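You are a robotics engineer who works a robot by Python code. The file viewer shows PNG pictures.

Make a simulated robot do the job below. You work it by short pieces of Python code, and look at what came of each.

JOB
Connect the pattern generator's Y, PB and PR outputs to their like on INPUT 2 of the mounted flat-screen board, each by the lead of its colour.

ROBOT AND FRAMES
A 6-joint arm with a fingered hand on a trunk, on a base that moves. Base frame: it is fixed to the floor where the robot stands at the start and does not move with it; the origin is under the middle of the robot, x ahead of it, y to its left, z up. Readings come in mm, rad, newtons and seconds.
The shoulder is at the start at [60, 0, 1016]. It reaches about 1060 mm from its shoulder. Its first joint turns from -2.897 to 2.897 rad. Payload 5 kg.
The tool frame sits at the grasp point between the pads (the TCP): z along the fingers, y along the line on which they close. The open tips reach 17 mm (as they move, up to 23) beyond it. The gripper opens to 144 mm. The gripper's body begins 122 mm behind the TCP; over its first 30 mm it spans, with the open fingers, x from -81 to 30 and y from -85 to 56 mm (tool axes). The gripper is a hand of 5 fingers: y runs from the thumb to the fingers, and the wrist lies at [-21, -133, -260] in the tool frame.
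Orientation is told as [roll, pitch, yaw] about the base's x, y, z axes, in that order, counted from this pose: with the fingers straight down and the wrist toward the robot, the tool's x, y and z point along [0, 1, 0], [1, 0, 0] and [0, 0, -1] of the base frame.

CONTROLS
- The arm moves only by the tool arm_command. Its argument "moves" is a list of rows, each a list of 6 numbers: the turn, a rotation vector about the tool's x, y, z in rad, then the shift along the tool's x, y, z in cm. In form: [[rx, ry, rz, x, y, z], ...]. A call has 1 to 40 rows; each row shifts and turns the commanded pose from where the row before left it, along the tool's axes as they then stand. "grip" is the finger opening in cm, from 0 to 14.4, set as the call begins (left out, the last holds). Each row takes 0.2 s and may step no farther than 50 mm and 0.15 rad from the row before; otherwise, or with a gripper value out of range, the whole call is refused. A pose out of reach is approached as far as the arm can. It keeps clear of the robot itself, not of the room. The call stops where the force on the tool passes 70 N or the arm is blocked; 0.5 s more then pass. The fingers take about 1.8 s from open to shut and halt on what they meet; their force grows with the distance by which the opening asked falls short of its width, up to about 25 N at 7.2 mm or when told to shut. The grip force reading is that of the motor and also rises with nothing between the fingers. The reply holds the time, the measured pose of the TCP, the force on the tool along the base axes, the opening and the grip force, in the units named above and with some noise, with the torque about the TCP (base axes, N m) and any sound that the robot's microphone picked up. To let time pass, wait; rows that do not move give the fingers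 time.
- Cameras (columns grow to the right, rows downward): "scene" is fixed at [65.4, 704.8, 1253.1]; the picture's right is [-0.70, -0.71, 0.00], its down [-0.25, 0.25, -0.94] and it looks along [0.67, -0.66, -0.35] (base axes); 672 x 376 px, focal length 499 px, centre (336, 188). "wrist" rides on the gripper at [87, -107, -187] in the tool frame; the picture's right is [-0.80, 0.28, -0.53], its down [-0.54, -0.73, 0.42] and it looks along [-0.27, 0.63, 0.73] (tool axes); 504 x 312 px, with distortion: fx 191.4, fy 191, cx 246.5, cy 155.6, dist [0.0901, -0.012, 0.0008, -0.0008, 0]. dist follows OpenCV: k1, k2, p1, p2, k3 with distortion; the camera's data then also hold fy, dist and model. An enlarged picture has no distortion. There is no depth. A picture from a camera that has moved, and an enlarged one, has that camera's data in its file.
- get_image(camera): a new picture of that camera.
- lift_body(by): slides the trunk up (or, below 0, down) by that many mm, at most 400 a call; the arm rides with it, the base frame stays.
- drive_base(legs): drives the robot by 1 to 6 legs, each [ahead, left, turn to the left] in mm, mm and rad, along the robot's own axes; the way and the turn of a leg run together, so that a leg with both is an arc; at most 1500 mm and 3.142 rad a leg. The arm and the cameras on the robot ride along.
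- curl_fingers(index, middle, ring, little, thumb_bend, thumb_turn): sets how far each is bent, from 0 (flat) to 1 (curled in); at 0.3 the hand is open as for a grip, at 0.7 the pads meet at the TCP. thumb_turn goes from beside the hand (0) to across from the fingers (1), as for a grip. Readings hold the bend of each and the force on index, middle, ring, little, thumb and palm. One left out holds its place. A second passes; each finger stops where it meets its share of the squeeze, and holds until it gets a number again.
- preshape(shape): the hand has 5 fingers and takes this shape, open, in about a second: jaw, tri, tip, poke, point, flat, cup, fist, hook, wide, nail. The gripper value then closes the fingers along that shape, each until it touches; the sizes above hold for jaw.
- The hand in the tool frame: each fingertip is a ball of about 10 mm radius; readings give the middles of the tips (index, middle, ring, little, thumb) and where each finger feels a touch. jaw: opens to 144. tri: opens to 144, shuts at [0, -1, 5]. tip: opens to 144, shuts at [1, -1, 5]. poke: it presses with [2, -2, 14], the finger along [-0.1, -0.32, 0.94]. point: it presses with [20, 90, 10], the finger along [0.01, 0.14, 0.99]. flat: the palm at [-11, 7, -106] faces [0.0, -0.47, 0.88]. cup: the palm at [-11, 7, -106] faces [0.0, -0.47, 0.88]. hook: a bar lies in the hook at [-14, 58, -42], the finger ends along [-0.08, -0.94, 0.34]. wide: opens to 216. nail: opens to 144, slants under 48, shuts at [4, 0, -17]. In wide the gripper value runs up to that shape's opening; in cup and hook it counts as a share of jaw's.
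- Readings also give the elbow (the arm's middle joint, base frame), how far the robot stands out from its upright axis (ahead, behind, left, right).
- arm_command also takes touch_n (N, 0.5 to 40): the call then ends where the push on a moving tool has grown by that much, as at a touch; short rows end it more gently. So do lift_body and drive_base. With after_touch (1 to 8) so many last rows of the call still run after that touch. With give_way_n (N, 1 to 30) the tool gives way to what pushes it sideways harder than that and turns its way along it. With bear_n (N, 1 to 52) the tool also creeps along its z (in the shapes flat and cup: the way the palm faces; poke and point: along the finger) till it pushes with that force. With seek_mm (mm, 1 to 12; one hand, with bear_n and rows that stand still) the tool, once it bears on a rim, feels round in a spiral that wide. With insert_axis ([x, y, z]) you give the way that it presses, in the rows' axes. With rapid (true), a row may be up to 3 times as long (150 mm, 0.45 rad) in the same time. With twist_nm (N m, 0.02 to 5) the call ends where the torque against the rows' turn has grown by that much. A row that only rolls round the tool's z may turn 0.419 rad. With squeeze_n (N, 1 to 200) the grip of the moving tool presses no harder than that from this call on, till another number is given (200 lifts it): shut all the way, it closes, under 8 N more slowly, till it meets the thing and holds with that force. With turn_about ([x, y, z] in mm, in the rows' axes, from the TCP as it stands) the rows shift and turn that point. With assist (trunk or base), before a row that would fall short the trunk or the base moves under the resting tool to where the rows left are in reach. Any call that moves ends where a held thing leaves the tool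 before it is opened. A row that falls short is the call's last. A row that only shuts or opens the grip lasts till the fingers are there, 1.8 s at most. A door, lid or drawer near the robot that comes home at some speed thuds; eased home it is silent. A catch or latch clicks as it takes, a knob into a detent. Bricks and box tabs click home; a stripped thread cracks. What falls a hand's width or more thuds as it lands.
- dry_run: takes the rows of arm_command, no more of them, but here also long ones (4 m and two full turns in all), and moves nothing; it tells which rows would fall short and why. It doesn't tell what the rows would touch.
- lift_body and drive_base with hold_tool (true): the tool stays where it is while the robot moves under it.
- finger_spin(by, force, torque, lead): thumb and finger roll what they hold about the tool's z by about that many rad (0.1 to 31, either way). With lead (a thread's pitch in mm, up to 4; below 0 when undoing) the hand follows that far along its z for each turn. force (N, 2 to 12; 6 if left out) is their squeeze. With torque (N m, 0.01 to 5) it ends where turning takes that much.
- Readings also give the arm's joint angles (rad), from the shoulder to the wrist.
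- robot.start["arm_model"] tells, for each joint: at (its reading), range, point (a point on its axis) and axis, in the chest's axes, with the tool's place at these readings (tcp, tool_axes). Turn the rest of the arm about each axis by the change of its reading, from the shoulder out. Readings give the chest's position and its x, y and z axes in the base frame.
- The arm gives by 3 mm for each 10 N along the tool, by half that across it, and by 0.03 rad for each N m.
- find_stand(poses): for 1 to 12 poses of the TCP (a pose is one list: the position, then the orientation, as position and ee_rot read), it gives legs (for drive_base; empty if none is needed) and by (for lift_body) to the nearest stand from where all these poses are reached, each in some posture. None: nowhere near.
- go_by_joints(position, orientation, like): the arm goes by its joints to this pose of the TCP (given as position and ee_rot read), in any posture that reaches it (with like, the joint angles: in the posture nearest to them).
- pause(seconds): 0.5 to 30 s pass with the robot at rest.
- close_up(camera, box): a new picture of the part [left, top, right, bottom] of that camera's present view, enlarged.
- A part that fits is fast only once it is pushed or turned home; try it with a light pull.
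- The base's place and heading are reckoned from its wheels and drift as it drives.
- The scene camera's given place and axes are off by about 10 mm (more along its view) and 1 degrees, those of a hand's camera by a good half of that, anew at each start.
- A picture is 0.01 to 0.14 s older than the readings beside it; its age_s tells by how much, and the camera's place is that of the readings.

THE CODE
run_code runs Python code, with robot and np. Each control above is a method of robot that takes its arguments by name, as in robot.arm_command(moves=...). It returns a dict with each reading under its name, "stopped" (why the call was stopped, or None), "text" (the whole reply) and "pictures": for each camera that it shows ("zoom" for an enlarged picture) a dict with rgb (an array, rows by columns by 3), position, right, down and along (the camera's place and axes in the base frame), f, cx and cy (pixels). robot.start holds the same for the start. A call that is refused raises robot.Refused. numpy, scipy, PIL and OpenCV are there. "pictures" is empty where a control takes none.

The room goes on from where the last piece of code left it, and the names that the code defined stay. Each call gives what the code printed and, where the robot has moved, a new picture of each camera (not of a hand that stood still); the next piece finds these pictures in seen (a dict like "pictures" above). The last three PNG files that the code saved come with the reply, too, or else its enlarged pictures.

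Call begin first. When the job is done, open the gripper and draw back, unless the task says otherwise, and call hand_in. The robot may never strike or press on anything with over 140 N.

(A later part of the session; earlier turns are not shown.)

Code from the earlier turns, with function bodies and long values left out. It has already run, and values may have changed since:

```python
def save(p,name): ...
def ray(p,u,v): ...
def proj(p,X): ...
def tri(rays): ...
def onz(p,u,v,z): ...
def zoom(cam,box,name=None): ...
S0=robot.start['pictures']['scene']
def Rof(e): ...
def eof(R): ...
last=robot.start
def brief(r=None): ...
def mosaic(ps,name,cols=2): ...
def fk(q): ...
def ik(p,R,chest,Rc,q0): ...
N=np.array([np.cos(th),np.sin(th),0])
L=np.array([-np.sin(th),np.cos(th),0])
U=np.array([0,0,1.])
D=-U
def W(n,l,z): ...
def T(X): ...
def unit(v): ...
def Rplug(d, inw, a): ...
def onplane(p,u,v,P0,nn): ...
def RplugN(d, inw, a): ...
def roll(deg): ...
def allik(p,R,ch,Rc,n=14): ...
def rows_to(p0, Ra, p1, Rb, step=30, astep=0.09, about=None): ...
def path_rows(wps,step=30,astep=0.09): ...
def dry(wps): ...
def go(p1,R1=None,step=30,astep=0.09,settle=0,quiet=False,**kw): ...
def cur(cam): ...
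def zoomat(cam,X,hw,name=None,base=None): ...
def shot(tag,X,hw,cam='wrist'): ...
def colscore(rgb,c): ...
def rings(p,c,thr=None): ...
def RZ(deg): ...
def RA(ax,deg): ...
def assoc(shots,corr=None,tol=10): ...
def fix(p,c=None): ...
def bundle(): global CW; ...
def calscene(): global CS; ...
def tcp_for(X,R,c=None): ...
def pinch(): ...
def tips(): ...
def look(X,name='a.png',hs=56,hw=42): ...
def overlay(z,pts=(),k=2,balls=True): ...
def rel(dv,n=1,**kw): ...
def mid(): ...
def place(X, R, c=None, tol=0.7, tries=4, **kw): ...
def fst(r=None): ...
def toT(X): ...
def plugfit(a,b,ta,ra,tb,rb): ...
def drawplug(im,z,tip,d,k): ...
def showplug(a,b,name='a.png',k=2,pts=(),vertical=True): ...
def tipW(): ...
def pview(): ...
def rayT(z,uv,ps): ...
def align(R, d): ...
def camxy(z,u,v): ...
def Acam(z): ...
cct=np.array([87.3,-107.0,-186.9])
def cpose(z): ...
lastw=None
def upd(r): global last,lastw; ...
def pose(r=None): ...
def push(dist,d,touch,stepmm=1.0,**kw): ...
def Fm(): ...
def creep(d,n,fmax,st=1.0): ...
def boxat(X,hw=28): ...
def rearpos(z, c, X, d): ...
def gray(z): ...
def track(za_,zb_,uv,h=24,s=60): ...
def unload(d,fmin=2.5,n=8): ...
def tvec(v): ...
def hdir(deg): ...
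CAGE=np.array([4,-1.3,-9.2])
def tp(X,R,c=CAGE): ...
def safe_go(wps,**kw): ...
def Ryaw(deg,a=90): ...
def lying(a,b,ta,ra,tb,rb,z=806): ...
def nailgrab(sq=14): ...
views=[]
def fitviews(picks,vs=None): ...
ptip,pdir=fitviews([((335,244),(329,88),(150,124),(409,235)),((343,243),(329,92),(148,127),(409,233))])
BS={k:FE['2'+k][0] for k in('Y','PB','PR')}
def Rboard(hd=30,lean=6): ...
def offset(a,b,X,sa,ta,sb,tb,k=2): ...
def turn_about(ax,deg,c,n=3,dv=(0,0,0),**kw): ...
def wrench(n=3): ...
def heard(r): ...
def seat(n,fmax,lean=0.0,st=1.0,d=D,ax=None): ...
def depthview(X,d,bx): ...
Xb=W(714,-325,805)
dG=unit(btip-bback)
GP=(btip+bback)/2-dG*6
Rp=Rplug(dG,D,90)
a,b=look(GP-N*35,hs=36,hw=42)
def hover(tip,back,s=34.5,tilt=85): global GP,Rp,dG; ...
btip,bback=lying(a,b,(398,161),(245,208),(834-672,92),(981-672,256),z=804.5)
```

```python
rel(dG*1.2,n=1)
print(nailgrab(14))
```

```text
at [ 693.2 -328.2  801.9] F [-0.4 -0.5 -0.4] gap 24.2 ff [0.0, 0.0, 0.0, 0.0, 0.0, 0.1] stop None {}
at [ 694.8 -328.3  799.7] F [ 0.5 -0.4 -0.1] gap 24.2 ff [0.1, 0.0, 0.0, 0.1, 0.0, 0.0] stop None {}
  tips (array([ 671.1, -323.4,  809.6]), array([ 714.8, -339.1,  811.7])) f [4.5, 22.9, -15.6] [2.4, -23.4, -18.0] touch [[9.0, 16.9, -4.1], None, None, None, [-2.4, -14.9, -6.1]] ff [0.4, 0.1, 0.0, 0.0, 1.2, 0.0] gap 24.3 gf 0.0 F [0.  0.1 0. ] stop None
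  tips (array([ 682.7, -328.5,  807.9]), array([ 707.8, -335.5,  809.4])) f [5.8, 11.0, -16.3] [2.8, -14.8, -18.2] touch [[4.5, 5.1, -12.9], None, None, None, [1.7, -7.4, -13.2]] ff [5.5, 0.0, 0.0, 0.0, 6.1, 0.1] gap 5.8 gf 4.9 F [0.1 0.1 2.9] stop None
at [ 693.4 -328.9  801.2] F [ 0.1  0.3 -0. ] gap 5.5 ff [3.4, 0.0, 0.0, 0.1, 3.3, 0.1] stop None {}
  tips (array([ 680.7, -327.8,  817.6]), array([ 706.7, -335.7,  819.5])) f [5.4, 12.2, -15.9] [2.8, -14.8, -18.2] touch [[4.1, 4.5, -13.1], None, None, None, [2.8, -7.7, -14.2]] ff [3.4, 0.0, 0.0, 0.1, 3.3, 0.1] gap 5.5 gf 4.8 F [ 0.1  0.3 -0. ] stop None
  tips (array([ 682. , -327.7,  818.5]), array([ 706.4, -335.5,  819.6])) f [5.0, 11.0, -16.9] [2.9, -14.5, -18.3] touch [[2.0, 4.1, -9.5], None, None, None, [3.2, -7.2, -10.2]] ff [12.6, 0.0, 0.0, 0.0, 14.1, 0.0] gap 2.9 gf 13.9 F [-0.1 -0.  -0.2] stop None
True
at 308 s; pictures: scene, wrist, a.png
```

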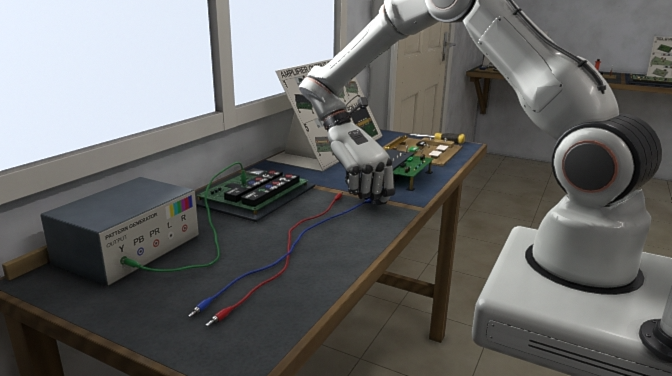

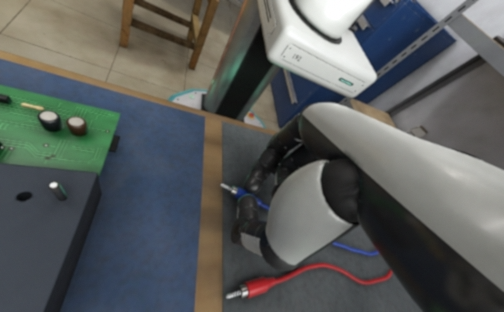

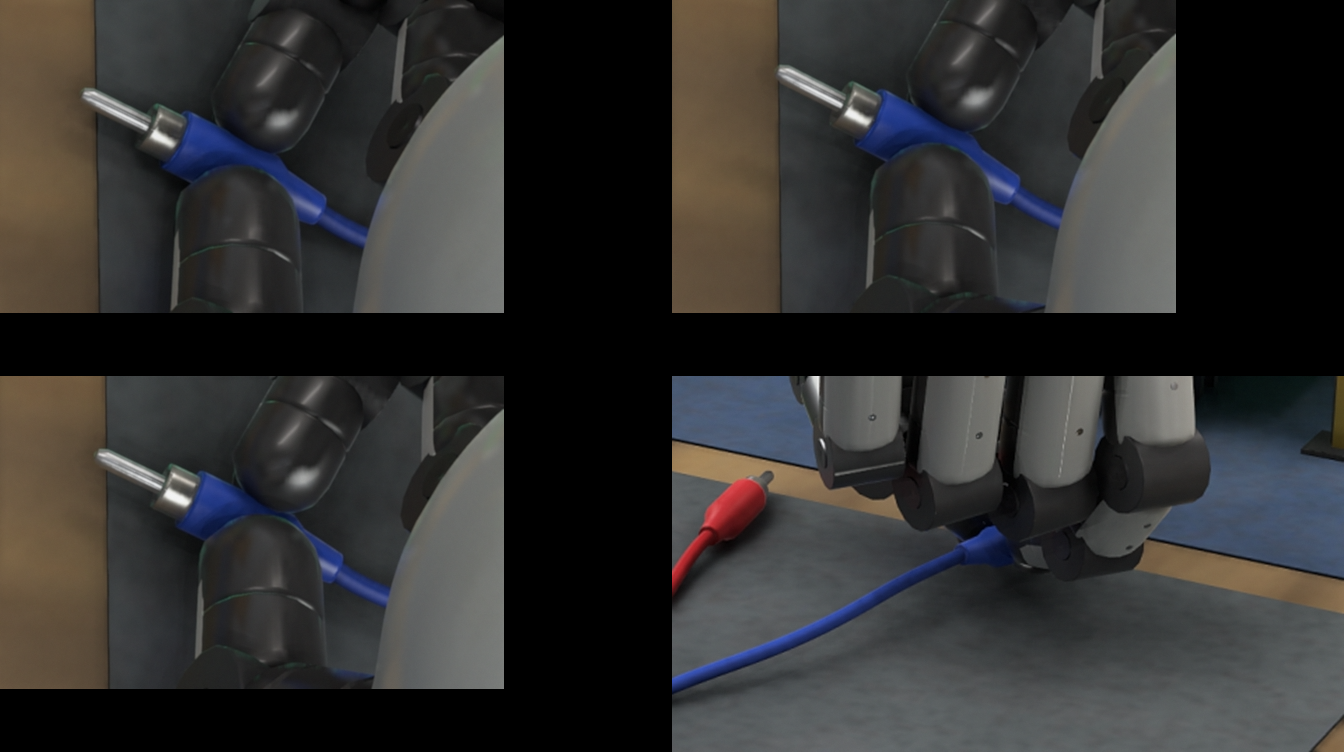

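```python
def carry_to_board(lmid=-200):
    global ptip,pdir,views
    ptip=np.array([37,-2.5,-3.]);pdir=unit([0.984,-0.05,0.16]);views=[]
    rel(U*30+L*15,n=3)
    R1=pose()[1];Rb=Rplug(D,hdir(38),79);Rmid=Rplug(D,hdir(60),77)
    ok=safe_go([(W(720,lmid,900)-R1@CAGE,R1),(W(780,lmid+10,940)-Rmid@CAGE,Rmid)],step=15,astep=0.06,settle=3)
    ims=[]
    if ok:
        ims+=pview()
        ok=safe_go([(W(850,lmid-15,940)-Rb@CAGE,Rb)],step=15,astep=0.06,settle=3)
        ims+=pview();mosaic(ims,'a.png')
    fst()
carry_to_board()
```

```text
at [ 693.9 -314.6  830.8] F [ 0.3 -0.8 -0.4] gap 2.9 ff [12.7, 0.0, 0.1, 0.0, 14.3, 0.0] stop None {}
at [ 720.8 -196.3  892.7] err 2.4 aerr 0.001 F [-0.   0.2  0.3] gap 2.9 q [ 0.11  0.64  1.41 -0.65  2.16  2.69] stop None
at [ 782.9 -180.   941. ] err 1.5 aerr 0.006 F [-0.3 -0.2  0. ] gap 2.9 q [ 0.55  0.82  1.46 -0.03  2.5   1.4 ] stop None
at [ 857.2 -210.7  942.4] err 2.7 aerr 0.006 F [ 0.1  0.7 -0.1] gap 2.9 q [0.58 0.77 1.56 0.52 2.09 1.74] stop None
  tips (array([ 836.6, -212.7,  940.8]), array([ 851.5, -233.5,  943.1])) f [5.0, 11.0, -16.9] [2.9, -14.5, -18.3] touch [[1.2, 3.5, -9.3], None, None, None, [1.8, -7.4, -9.6]] ff [13.4, 0.0, 0.0, 0.0, 14.7, 0.1] gap 2.9 gf 14.1 F [ 0.1  0.7 -0.1] stop None
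at 321 s; pictures: scene, wrist, a.png
```

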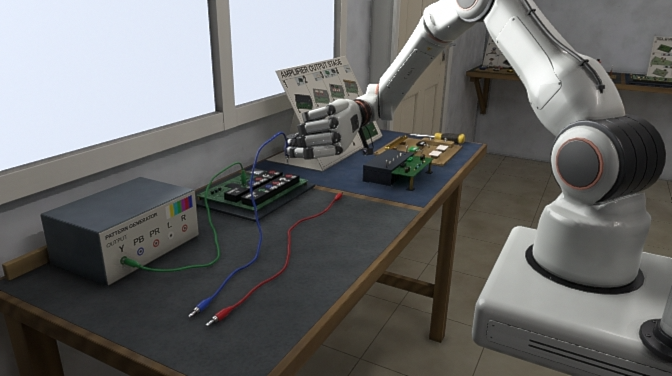

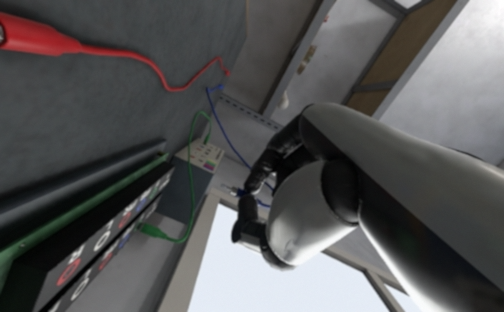

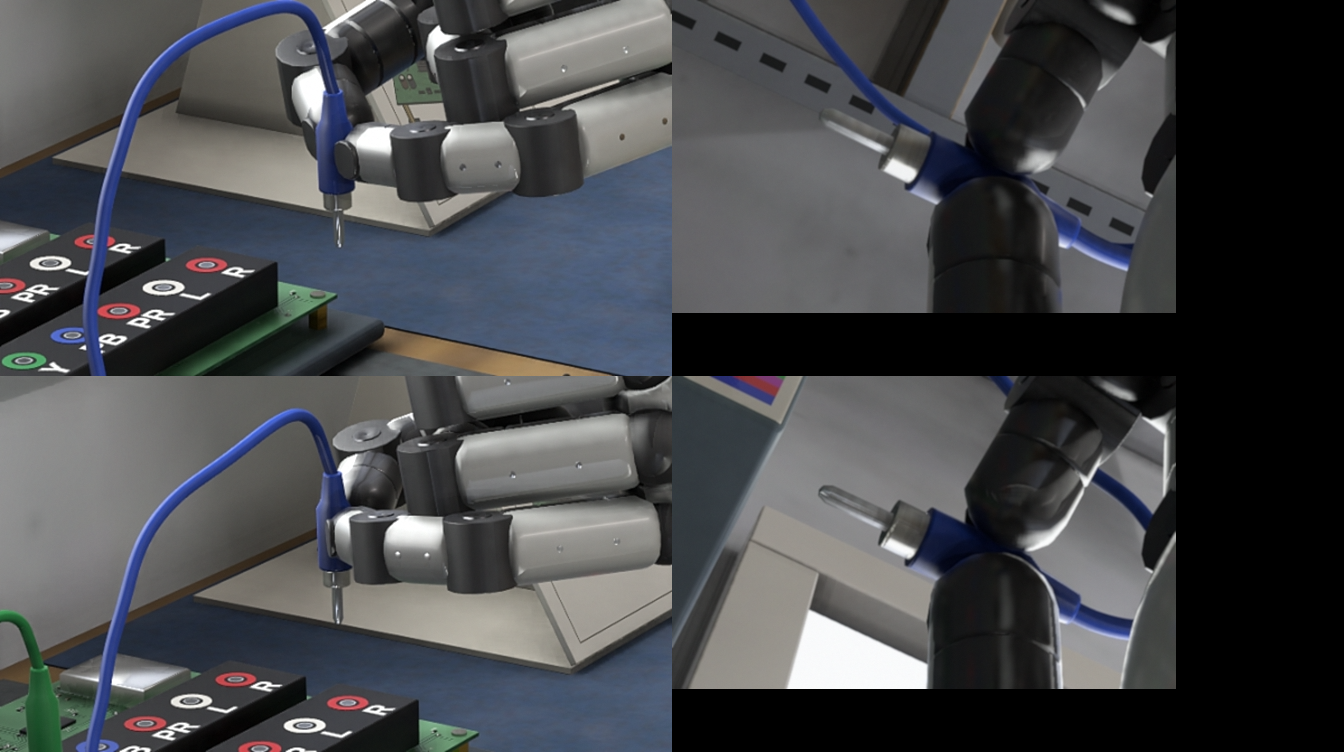

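```python
ptip,pdir=fitviews([((339,247),(332,94),(148,116),(405,233)),((339,248),(333,97),(147,114),(405,233))])
print(ptip,pdir,np.degrees(np.arcsin(pdir[2])))
X=BS['PB'];HD=38
for lean in(4,6,8):
    Rb=Rboard(HD,lean);print(lean,'cam at 8 mm',T(X+D*8-Rb@ptip+Rb@cct).round(1))
Rb=Rboard(HD,6)
print(dry([(X+U*70-Rb@ptip,Rb),(X+D*14-Rb@ptip,Rb)])['text'].split('\n')[0])
go(X+U*70-hdir(HD)*15-Rb@ptip,Rb,step=15,astep=0.06)
place(X+U*33,Rb,c=ptip,step=8,tol=1,tries=1,touch_n=5)
upd(robot.pause(seconds=0.5))
a,b=look(X+U*20,hs=36,hw=40)
showplug(a,b,pts=[X])
```

```text
tip [37.7 -3.7 -3.7] 0.22 rear [-13.7  -1.5 -11.9] 0.6 dir [ 0.987 -0.042  0.158] 52.1
tip [37.9 -2.9 -2.7] 0.38 rear [-13.6  -1.6 -12. ] 0.59 dir [ 0.984 -0.026  0.178] 52.4
[37.818 -3.317 -3.22 ] [ 0.985 -0.034  0.168] 9.655785274247716
4 cam at 8 mm [ 870.6 -420.9  825.6]
6 cam at 8 mm [ 870.5 -421.   832.9]
8 cam at 8 mm [ 870.6 -420.9  840.3]
every row is in reach
at [ 954.7 -219.2  944.5] err 2.6 aerr 0.008 F [ 1.  -0.3  0.6] gap 2.9 q [0.51 0.99 1.1  0.54 2.1  2.02] stop None
placed [ 955.6 -222.2  876.7] err [ 1.3 -0.2 -3.3] aerr 0.01 F [ 0.1  0.3 -0.4] q [0.49 1.06 1.07 0.57 2.06 2.02]
at 326 s; pictures: scene, wrist, a.png
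```

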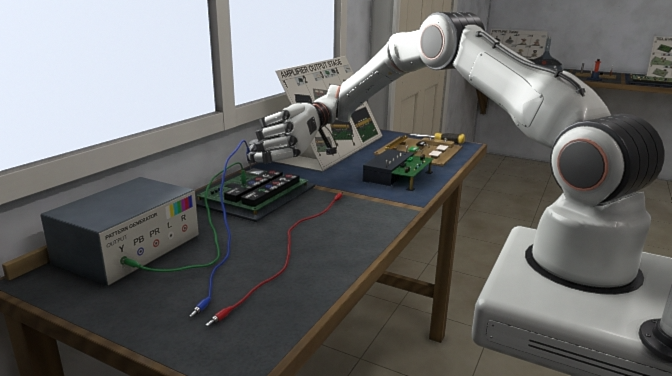

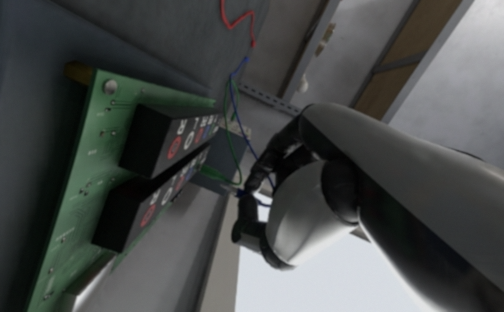

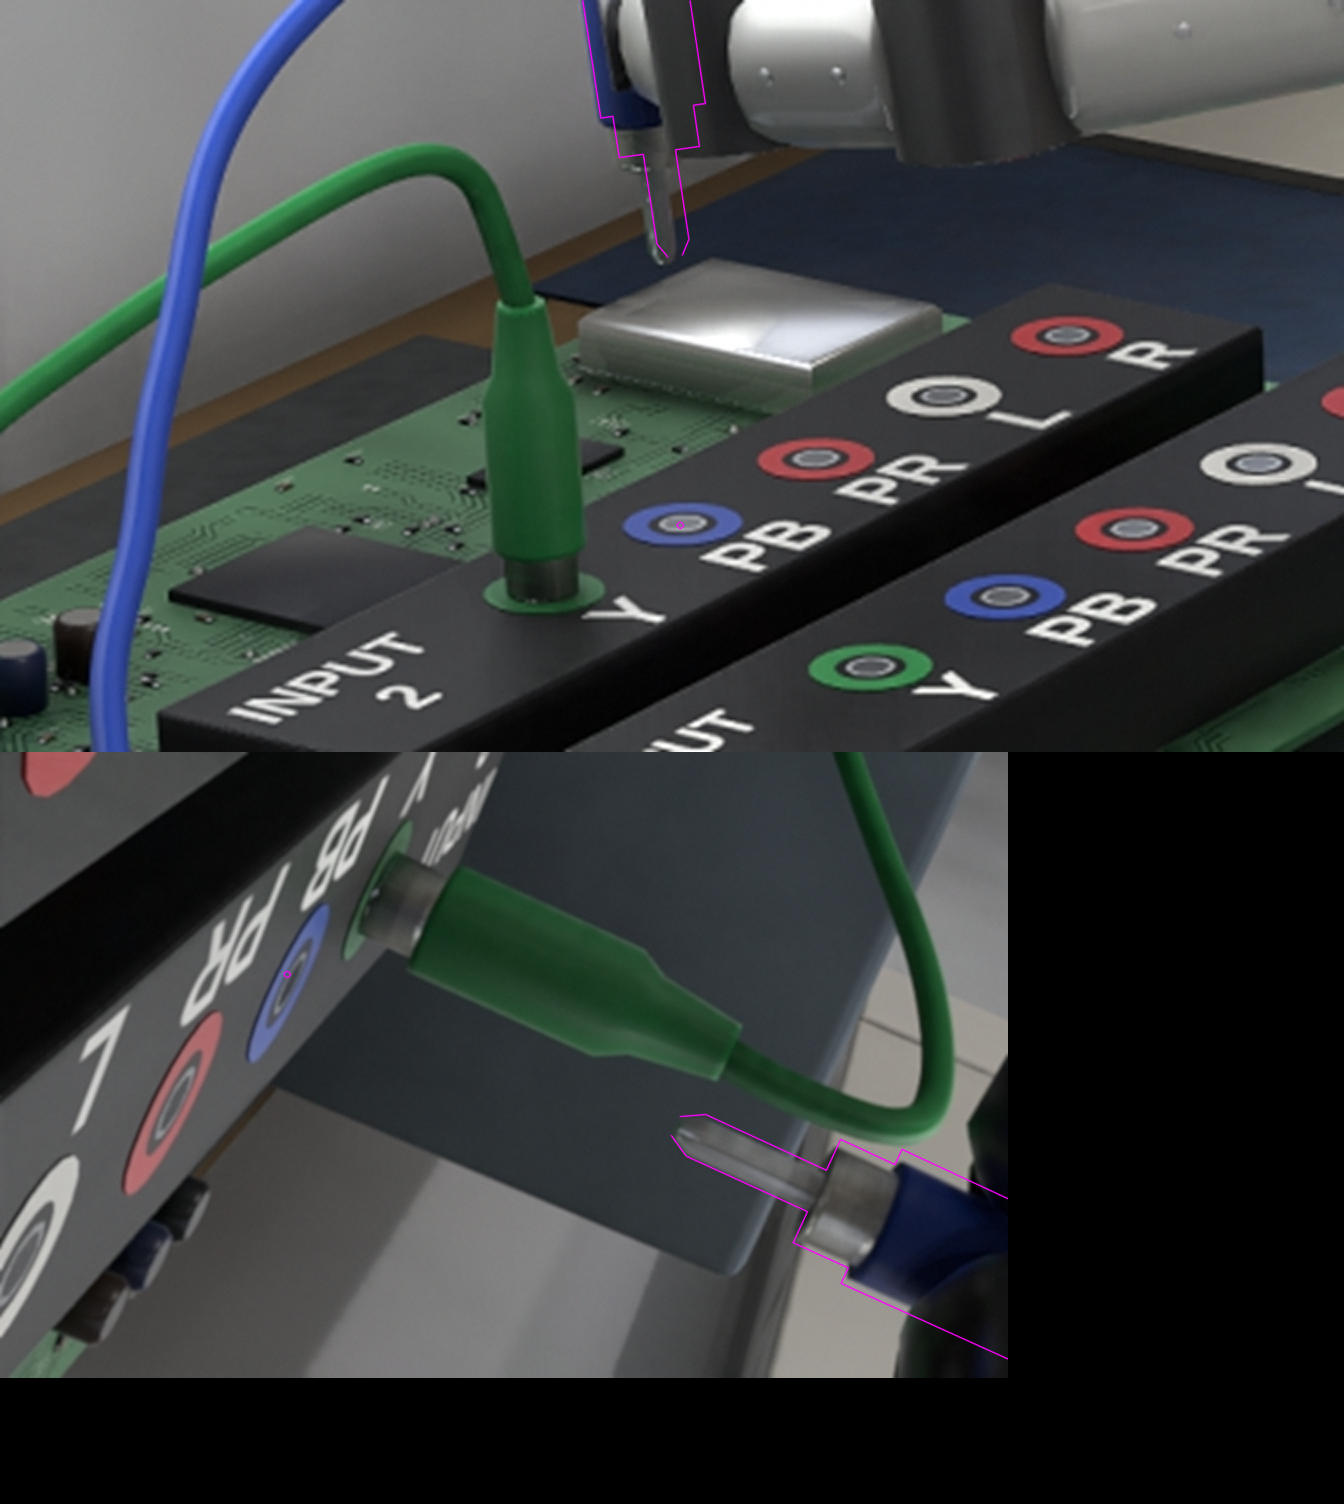

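```python
Sf=fix(S0);pb=onz(Sf,323,168,799);pt=onplane(Sf,276,71,pb,L);print('poster',T(pb).round(),T(pt).round())
def armpts():
    q=np.array(last['joint angles']);_,_,pts=fk(q);Rc_=np.array(last['chest axes']).T;return [T(np.array(last['chest position'])+Rc_@x).round() for x in pts[3:]]
print(armpts())
off=offset(a,b,X,(682,523),(663,264),(289,983-752),(676,1129-752))
rel(U*12-off,n=6,settle=3,touch_n=4)
a,b=look(X+U*8,hs=28,hw=30)
mosaic([overlay(a,[],2,False),overlay(b,[],2,False)],'a.png',1)
```

```text
poster [ 924. -507.  799.] [1077. -507. 1058.]
[array([ 530., -294., 1185.]), array([ 646., -357., 1149.]), array([ 854., -469., 1001.]), array([ 871., -402.,  987.])]
tip - socket [-0.79  2.38 35.86] [0.24, 0.24] by readings [-1.3  0.1 36.3]
at [ 965.2 -212.6  886.4] F [-0.2  0.  -0.3] gap 2.5 ff [13.6, 0.1, 0.1, 0.1, 15.0, 0.0] stop None {}
at 328 s; pictures: scene, wrist, a.png
```

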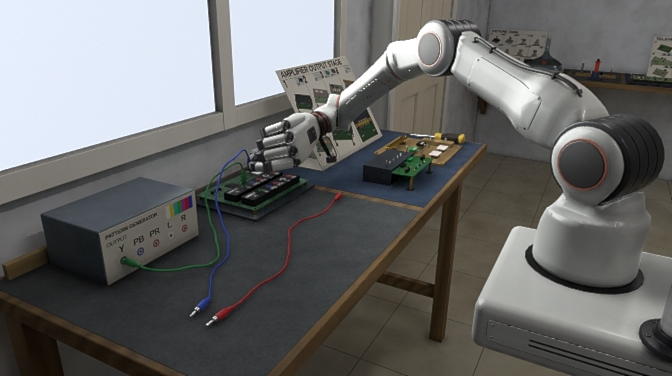

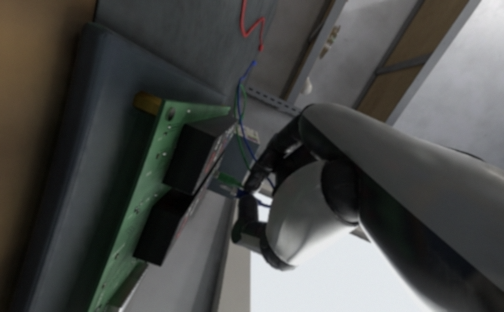

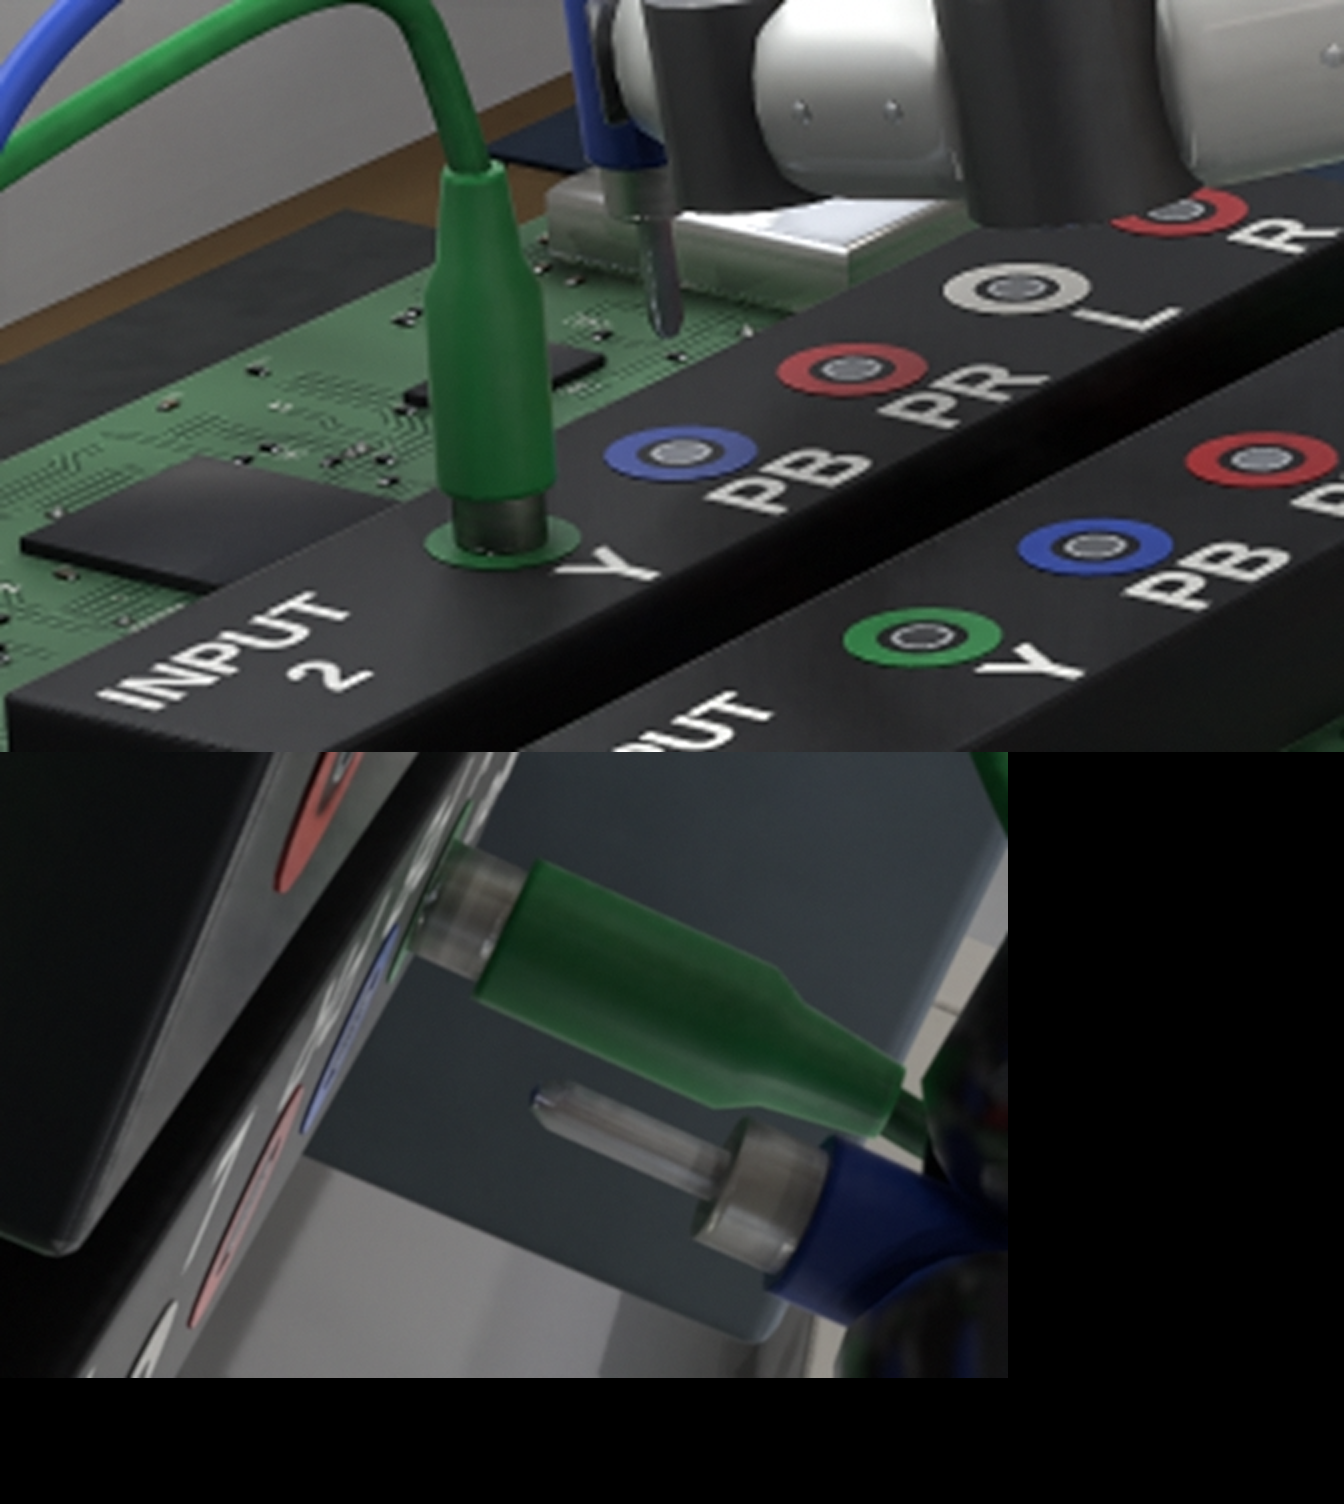

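```python
off=offset(a,b,X,(680,453),(666,336),(348,1034-752),(535,1097-752))
rel(U*2.5-off,n=6,settle=3,touch_n=3)
a,b=look(X+U*4,hs=28,hw=30)
push(6.5,D,3,settle=3);print('cam',T(lastw['position']))
a2,b2=look(X+U*4,hs=28,hw=30)
mosaic([a,b,a2,b2],'a.png')
```

```text
tip - socket [-0.36  1.78 12.99] [0.06, 0.06] by readings [-0.2 -0.6 10.3]
at [ 964.6 -214.7  875.8] F [ 0.2  0.  -0.1] gap 2.5 ff [13.8, 0.0, 0.1, 0.1, 15.0, 0.0] stop None {}
at [ 965.7 -215.4  871.1] F [-0.5  1.4  0.5] gap 2.5 ff [15.4, 0.0, 0.0, 0.1, 14.8, 0.0] stop stopped in row 8: the force on the tool changed by as much as was asked; the commanded pose now lies on the row's line, as far along as the tool got {}
   tip [ 957.2 -225.7  835.4]
cam [ 871.016 -424.494  835.   ]
at 332 s; pictures: scene, wrist, a.png
```

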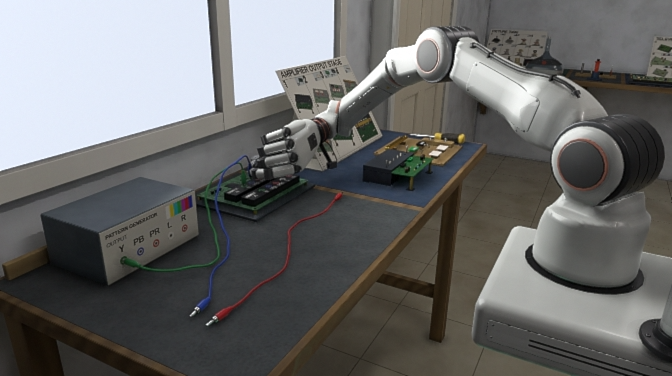

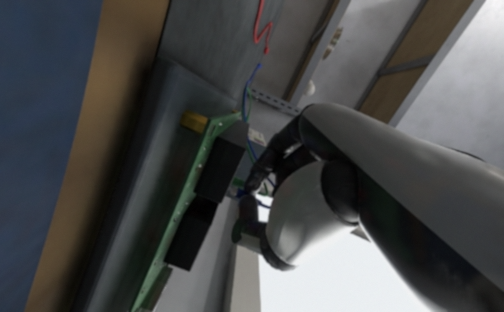

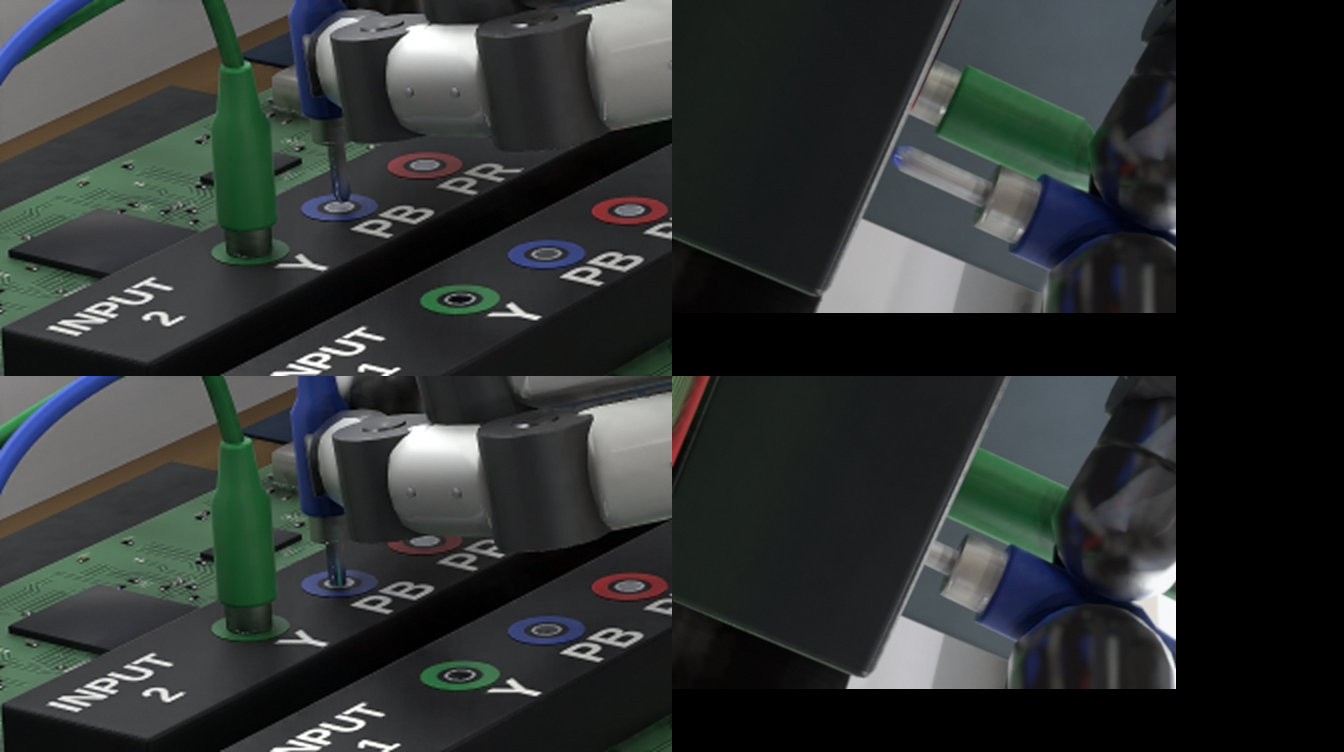

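```python
AXL=np.cross(U,hdir(HD+25))
turn_about(np.cross(U,hdir(HD+15)),-2.5,ptip-pdir*3,n=3,dv=L*0.8,touch_n=4)
seat(2,4)
upd(robot.arm_command(moves=[[0]*6]*6,grip=0,squeeze_n=22));fst()
bx=boxat(X+U*22,36)
s=seat(16,17,lean=0.12,ax=AXL);fst()
i1,z1=depthview(X,D,bx)
c=zoomat('scene',(lastw['position']+X)/2,70,base=fix(cur('scene')))
mosaic([i1,c],'a.png')
```

```text
tip [ 957.3 -225.7  836.9] F [-0.8 -0.  -0.1] None
tip [ 957.6 -225.4  836.7] F [-1.  -0.4  2.4] Tq [-0.04  0.03 -0.02] camz 826.1 ff [16.9, 0.0, 0.0, 0.1, 14.7, 0.0]  []
tip [ 956.9 -224.1  834. ] F [-0.9 -0.4  3.5] Tq [-0.05  0.06 -0.03] camz 823.9 ff [16.3, 0.0, 0.0, 0.1, 14.7, 0.0]  []
  tips (array([ 944.3, -220.4,  867.8]), array([ 960.8, -239.7,  869.1])) f [5.7, 8.6, -16.7] [3.6, -16.7, -16.1] touch [[-0.8, 2.3, -8.6], None, None, None, [-0.8, -8.6, -4.6]] ff [19.4, 0.1, 0.0, 0.0, 20.1, 0.1] gap 1.3 gf 21.7 F [-2.4  1.9  1.5] stop None
tip [ 955.8 -225.5  833.1] F [ 0.4 -0.7  2.4] Tq [-0.06 -0.05 -0.02] camz 822.4 ff [20.0, 0.0, 0.0, 0.1, 20.5, 0.0]  []
tip [ 955.9 -224.1  832.1] F [-0.1 -0.8  2.8] Tq [-0.03  0.01 -0.03] camz 821.8 ff [20.4, 0.0, 0.0, 0.0, 21.0, 0.0]  []
tip [ 955.1 -225.2  831.8] F [-1.1 -0.6  3.8] Tq [0.04 0.08 0.  ] camz 822.8 ff [21.4, 0.0, 0.0, 0.0, 18.0, 0.0]  []
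tip [ 953.6 -225.1  828.1] F [-4.6 -0.7  0.1] Tq [0.03 0.03 0.02] camz 819.7 ff [0.0, 0.0, 0.0, 0.0, 0.0, 0.0] stopped in row 3: the held thing left the tool; the commanded pose is now the measured one []
  tips (array([ 943.2, -219.8,  863.2]), array([ 950.4, -234.8,  865.3])) f [5.0, 8.0, -15.9] [3.4, -8.2, -20.0] touch None ff [0.0, 0.0, 0.0, 0.0, 0.0, 0.0] gap 0.2 gf 5.1 F [-4.6 -0.7  0.1] stop stopped in row 3: the held thing left the tool; the commanded pose is now the measured one
at 341 s; pictures: scene, wrist, a.png
```

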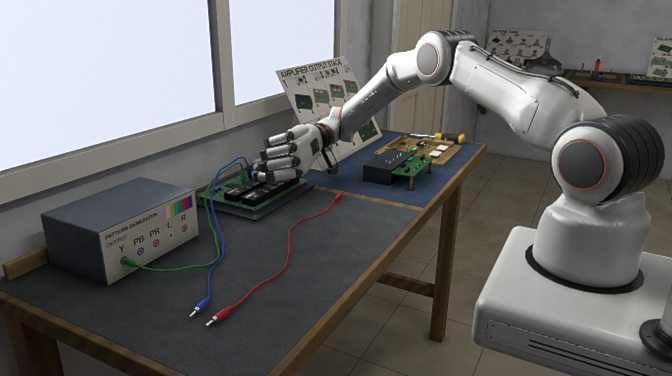

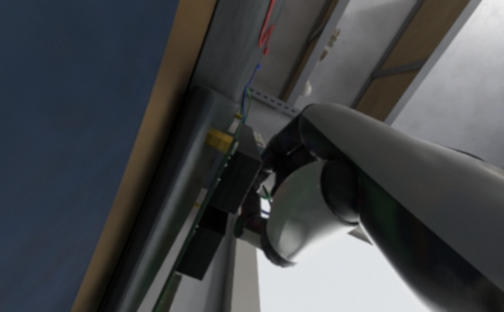

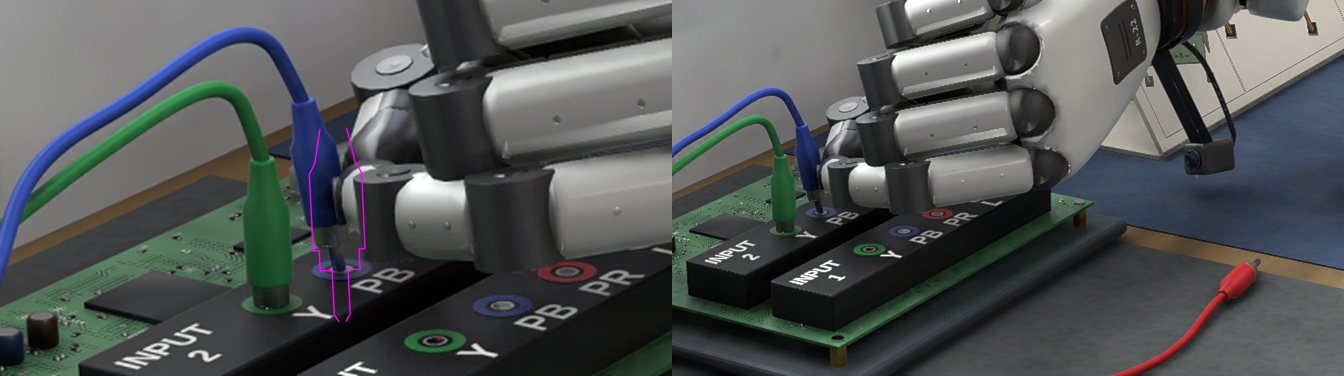

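```python
wrench(1)
h=hdir(HD)
rel(-h*6+U*3,n=3)
upd(robot.arm_command(moves=[[0]*6]*5,grip=2.4,squeeze_n=200))
rel(-h*14+U*25,n=6,settle=3)
a,b=look(X+U*25,hs=36,hw=40)
mosaic([overlay(a,[X],2,False),overlay(b,[X],2,False)],'a.png',1)
```

```text
F [-2.9  -0.44  0.74] Tq [ 0.012  0.038 -0.01 ] [0.0, 0.0, 0.0, 0.0, 0.2, 0.1] None
at [ 958.6 -220.5  867.4] F [-0.3  0.2  0.2] gap 0.2 ff [0.0, 0.0, 0.1, 0.1, 0.0, 0.1] stop None {}
at [ 946.5 -226.3  893.2] F [-0.2 -0.2 -0. ] gap 24.0 ff [0.1, 0.0, 0.0, 0.1, 0.1, 0.0] stop None {}
at 346 s; pictures: scene, wrist, a.png
```

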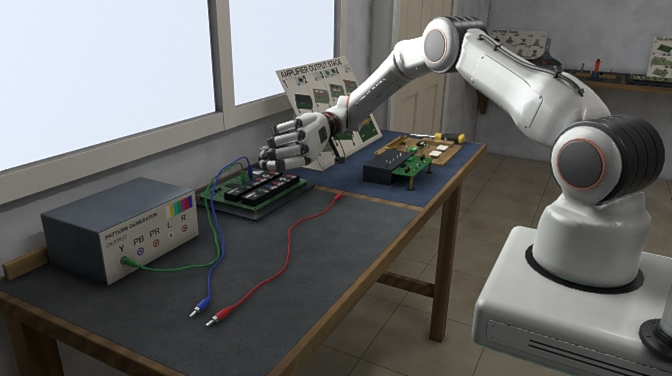

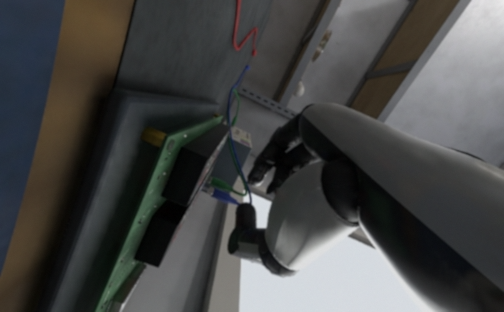

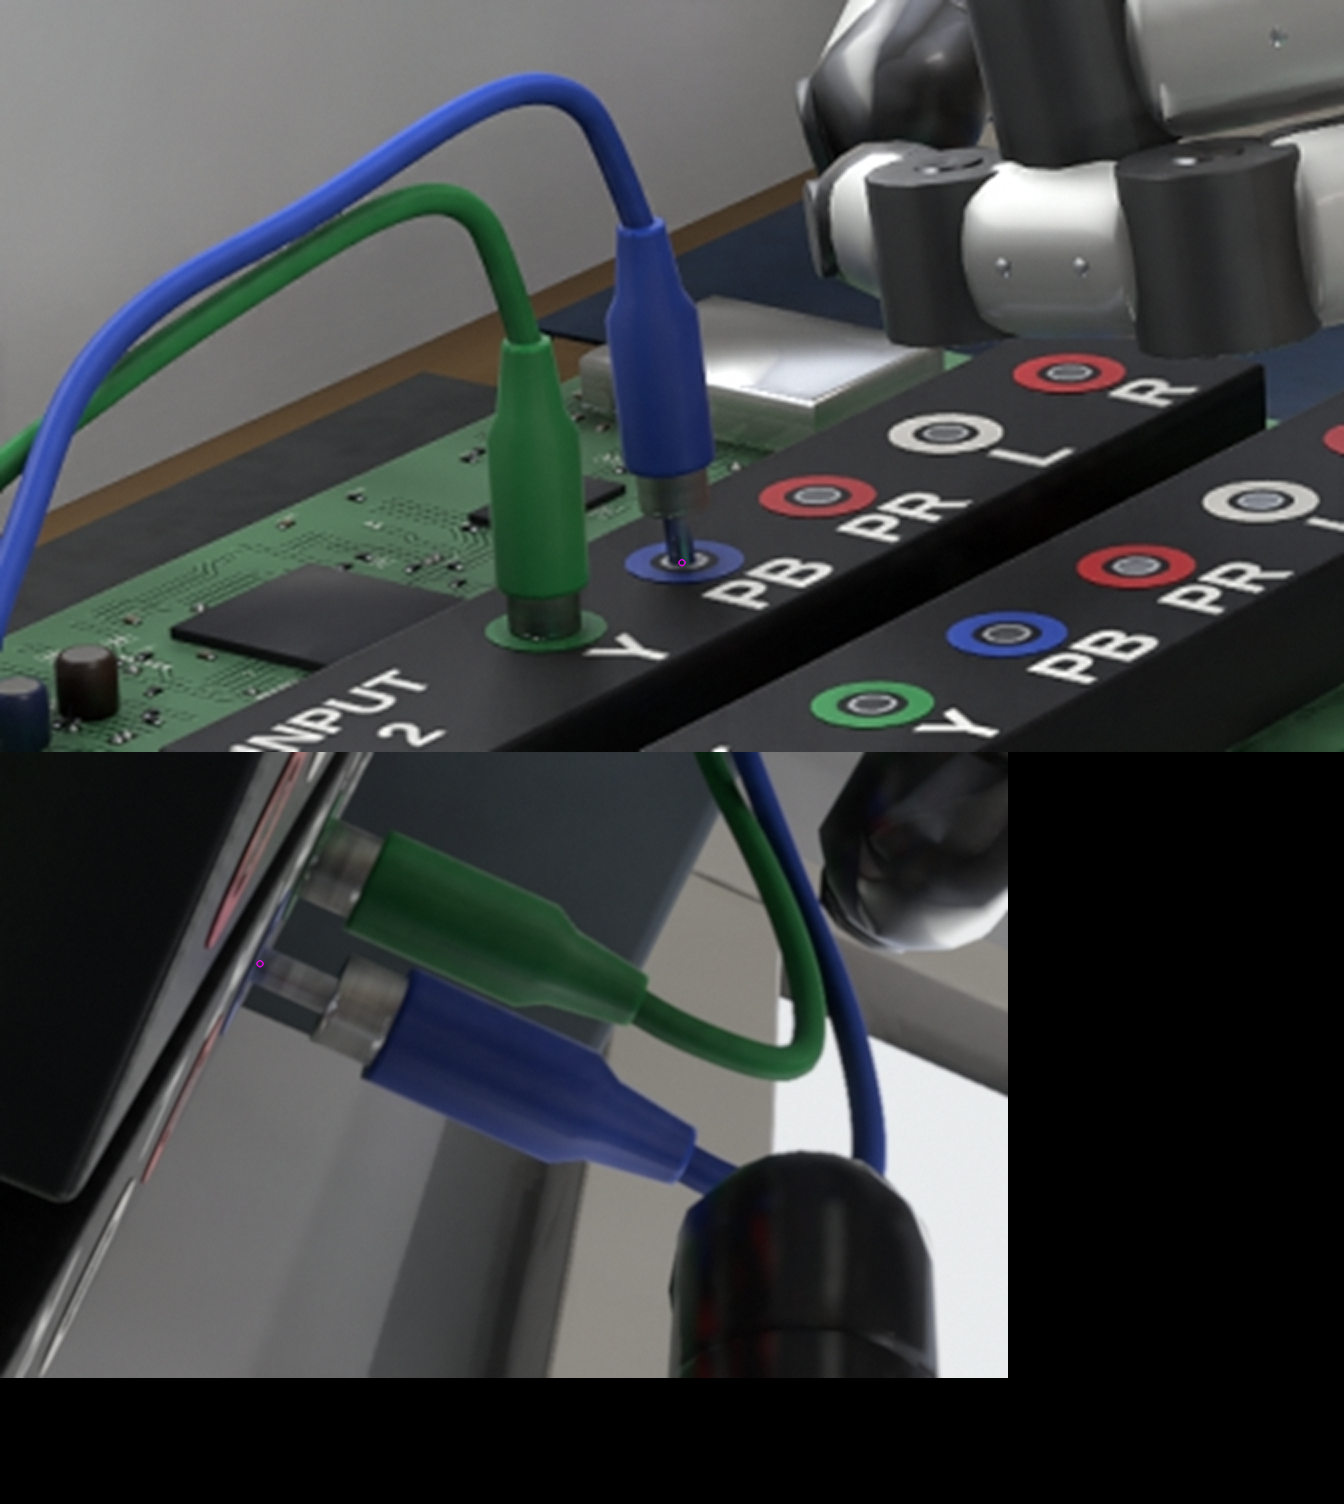

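```python
rearoff=offset(a,b,X,(684,562),(641,226),(254,972-752),(686,1155-752))
BIAS=W(0.3,-2.3,0)
ax=unit(rearoff);G=X+rearoff-ax*17      # 35 mm from the tip
HD=42;h=hdir(HD)
pdir=unit([0.985,-0.03,0.168]);Rb=Rboard(HD,7)
DEEP=np.array([4,-1.0,-14.0]);ptip=DEEP+pdir*35
print('G',T(G),'cam when home',T(G+D*9-Rb@DEEP+Rb@cct))
go(G+BIAS-h*25+U*8-Rb@DEEP,Rb,step=8,astep=0.04,grip=2.1)
place(G+BIAS-h*20,Rb,c=DEEP,tol=1,tries=1,step=5)
place(G+BIAS,Rb,c=DEEP,tol=1,tries=1,step=3,touch_n=3);fst()
a,b=look(G,hs=28,hw=36)
mosaic([overlay(a,[G],2),overlay(b,[G],2)],'a.png',1)
```

```text
tip - socket [ 1.46  3.51 45.61] [0.11, 0.11] by readings [-18.1 -13.2  16.7]
G [ 957.875 -220.159  869.019] cam when home [ 887.757 -425.598  829.24 ]
at [ 949.6 -230.2  876.9] err 1.4 aerr 0.002 F [ 0.3  0.1 -0.6] gap 19.3 q [0.52 1.16 0.96 0.44 2.16 1.94] stop None
placed [ 945.  -235.9  869.1] err [-1.7  0.  -0.1] aerr 0.005 F [ 0.5 -0.2 -0.3] q [0.51 1.17 0.95 0.45 2.14 1.95]
placed [ 956.5 -222.4  867.5] err [ 1.7 -0.   1.5] aerr 0.004 F [ 0.2 -0.   0.1] q [0.49 1.19 0.91 0.48 2.12 1.98]
  tips (array([ 941.2, -206.7,  868.2]), array([ 967.8, -240.4,  869.2])) f [3.5, 20.9, -15.1] [3.4, -21.9, -18.0] touch None ff [0.0, 0.1, 0.0, 0.1, 0.0, 0.0] gap 19.7 gf 0.1 F [ 0.2 -0.   0.1] stop None
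at 351 s; pictures: scene, wrist, a.png
```

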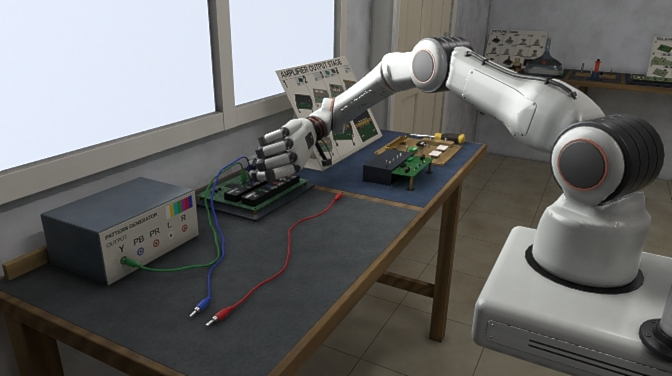

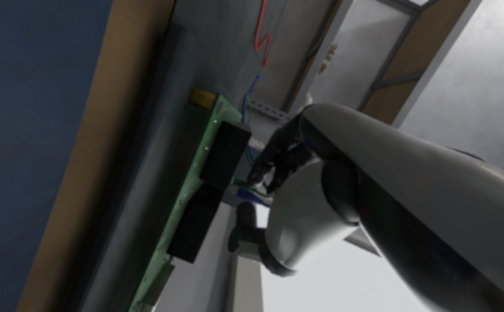

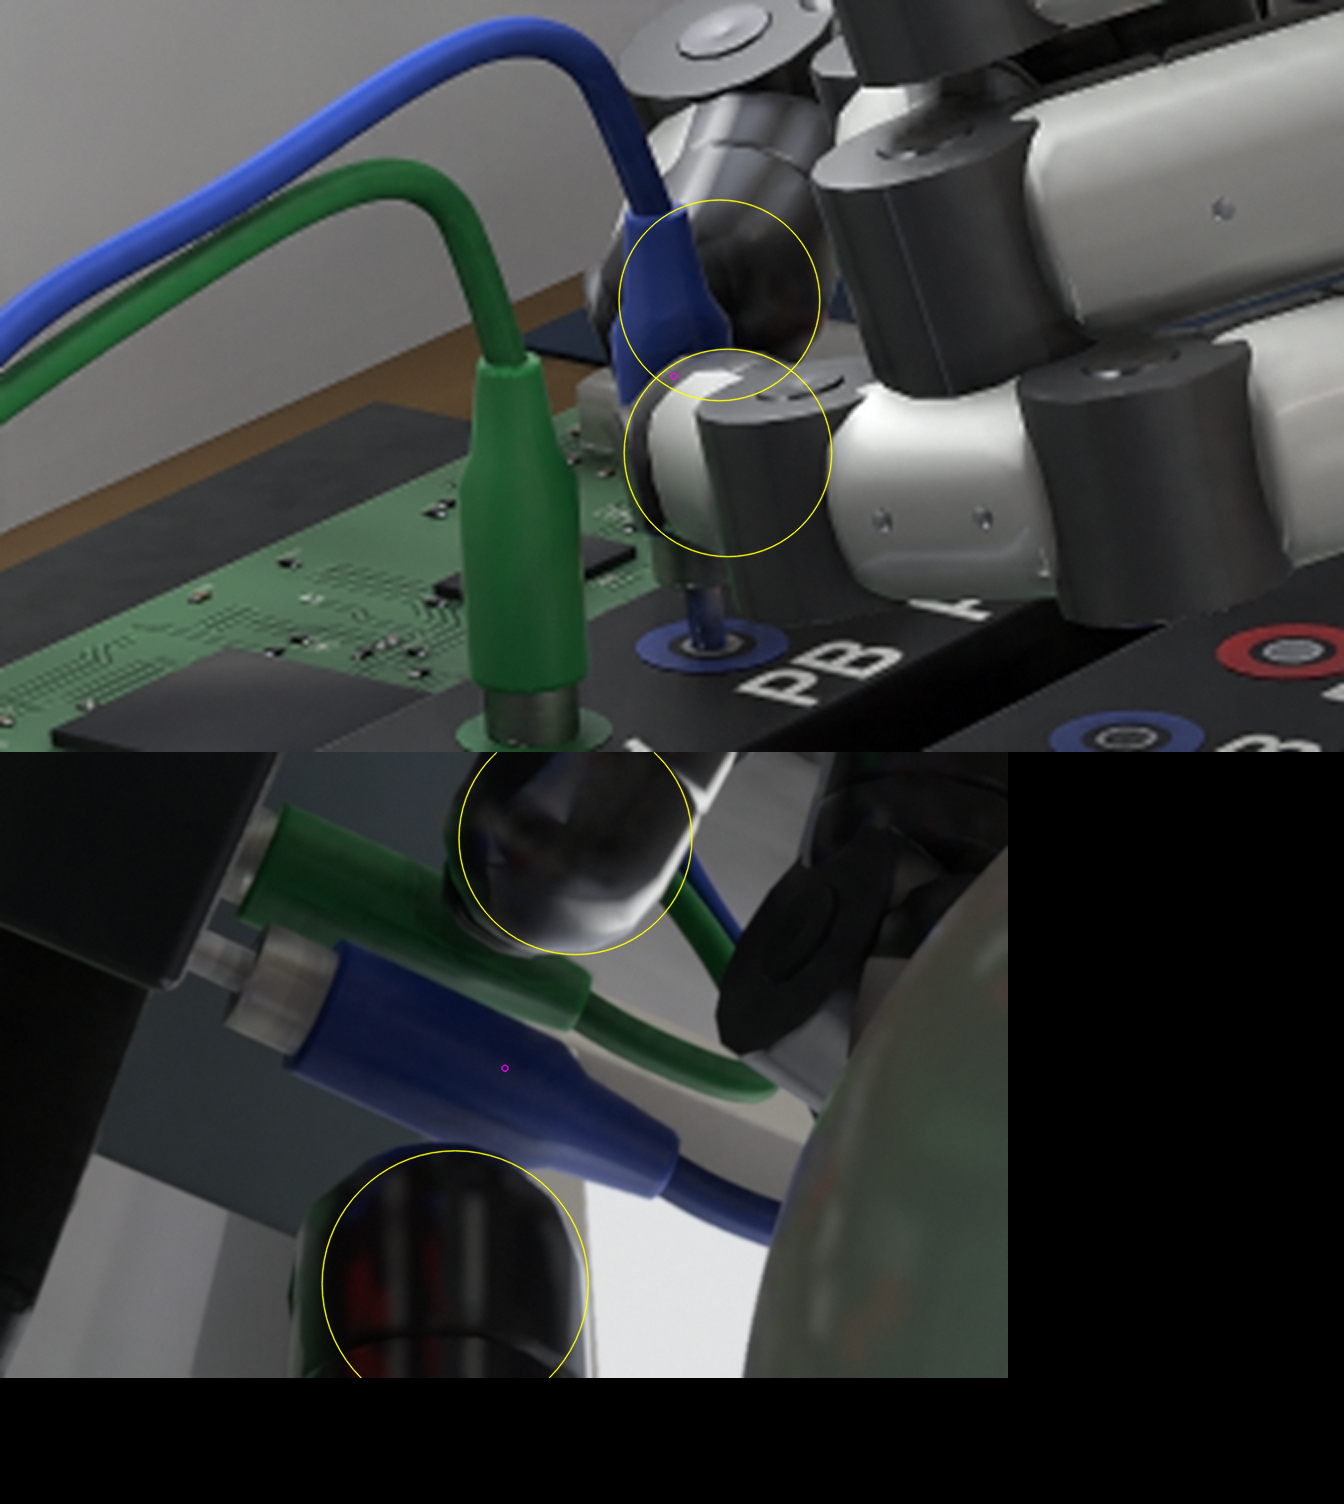

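```python
rel(h*3+U*1,n=3,settle=2,touch_n=3)
upd(robot.arm_command(moves=[[0]*6]*6,grip=0,squeeze_n=6));fst()
upd(robot.arm_command(moves=[[0]*6]*5,grip=0,squeeze_n=12));fst()
a,b=look(G,hs=28,hw=36)
mosaic([overlay(a,[G],1),overlay(b,[G],1)],'a.png')
```

```text
at [ 967.7 -210.3  869.2] F [-0.3  0.  -0.2] gap 19.7 ff [0.0, 0.0, 0.0, 0.1, 0.0, 0.0] stop None {}
  tips (array([ 947.5, -212.7,  868. ]), array([ 964.6, -233.9,  870.7])) f [5.6, 11.7, -15.7] [3.5, -15.6, -17.8] touch [[4.5, 5.1, -13.5], None, None, None, [2.6, -6.9, -16.3]] ff [4.6, 0.0, 0.1, 0.1, 4.2, 0.1] gap 6.9 gf 6.2 F [-0.2  0.3  0.2] stop None
  tips (array([ 947.5, -212.7,  868.1]), array([ 962.9, -234.2,  871.1])) f [5.6, 11.7, -15.7] [3.6, -14.7, -19.3] touch [[3.9, 4.9, -14.4], None, None, None, [3.2, -5.8, -18.1]] ff [9.3, 0.0, 0.1, 0.0, 9.0, 0.0] gap 6.6 gf 12.3 F [-0.4  0.6 -0. ] stop None
at 355 s; pictures: scene, wrist, a.png
```

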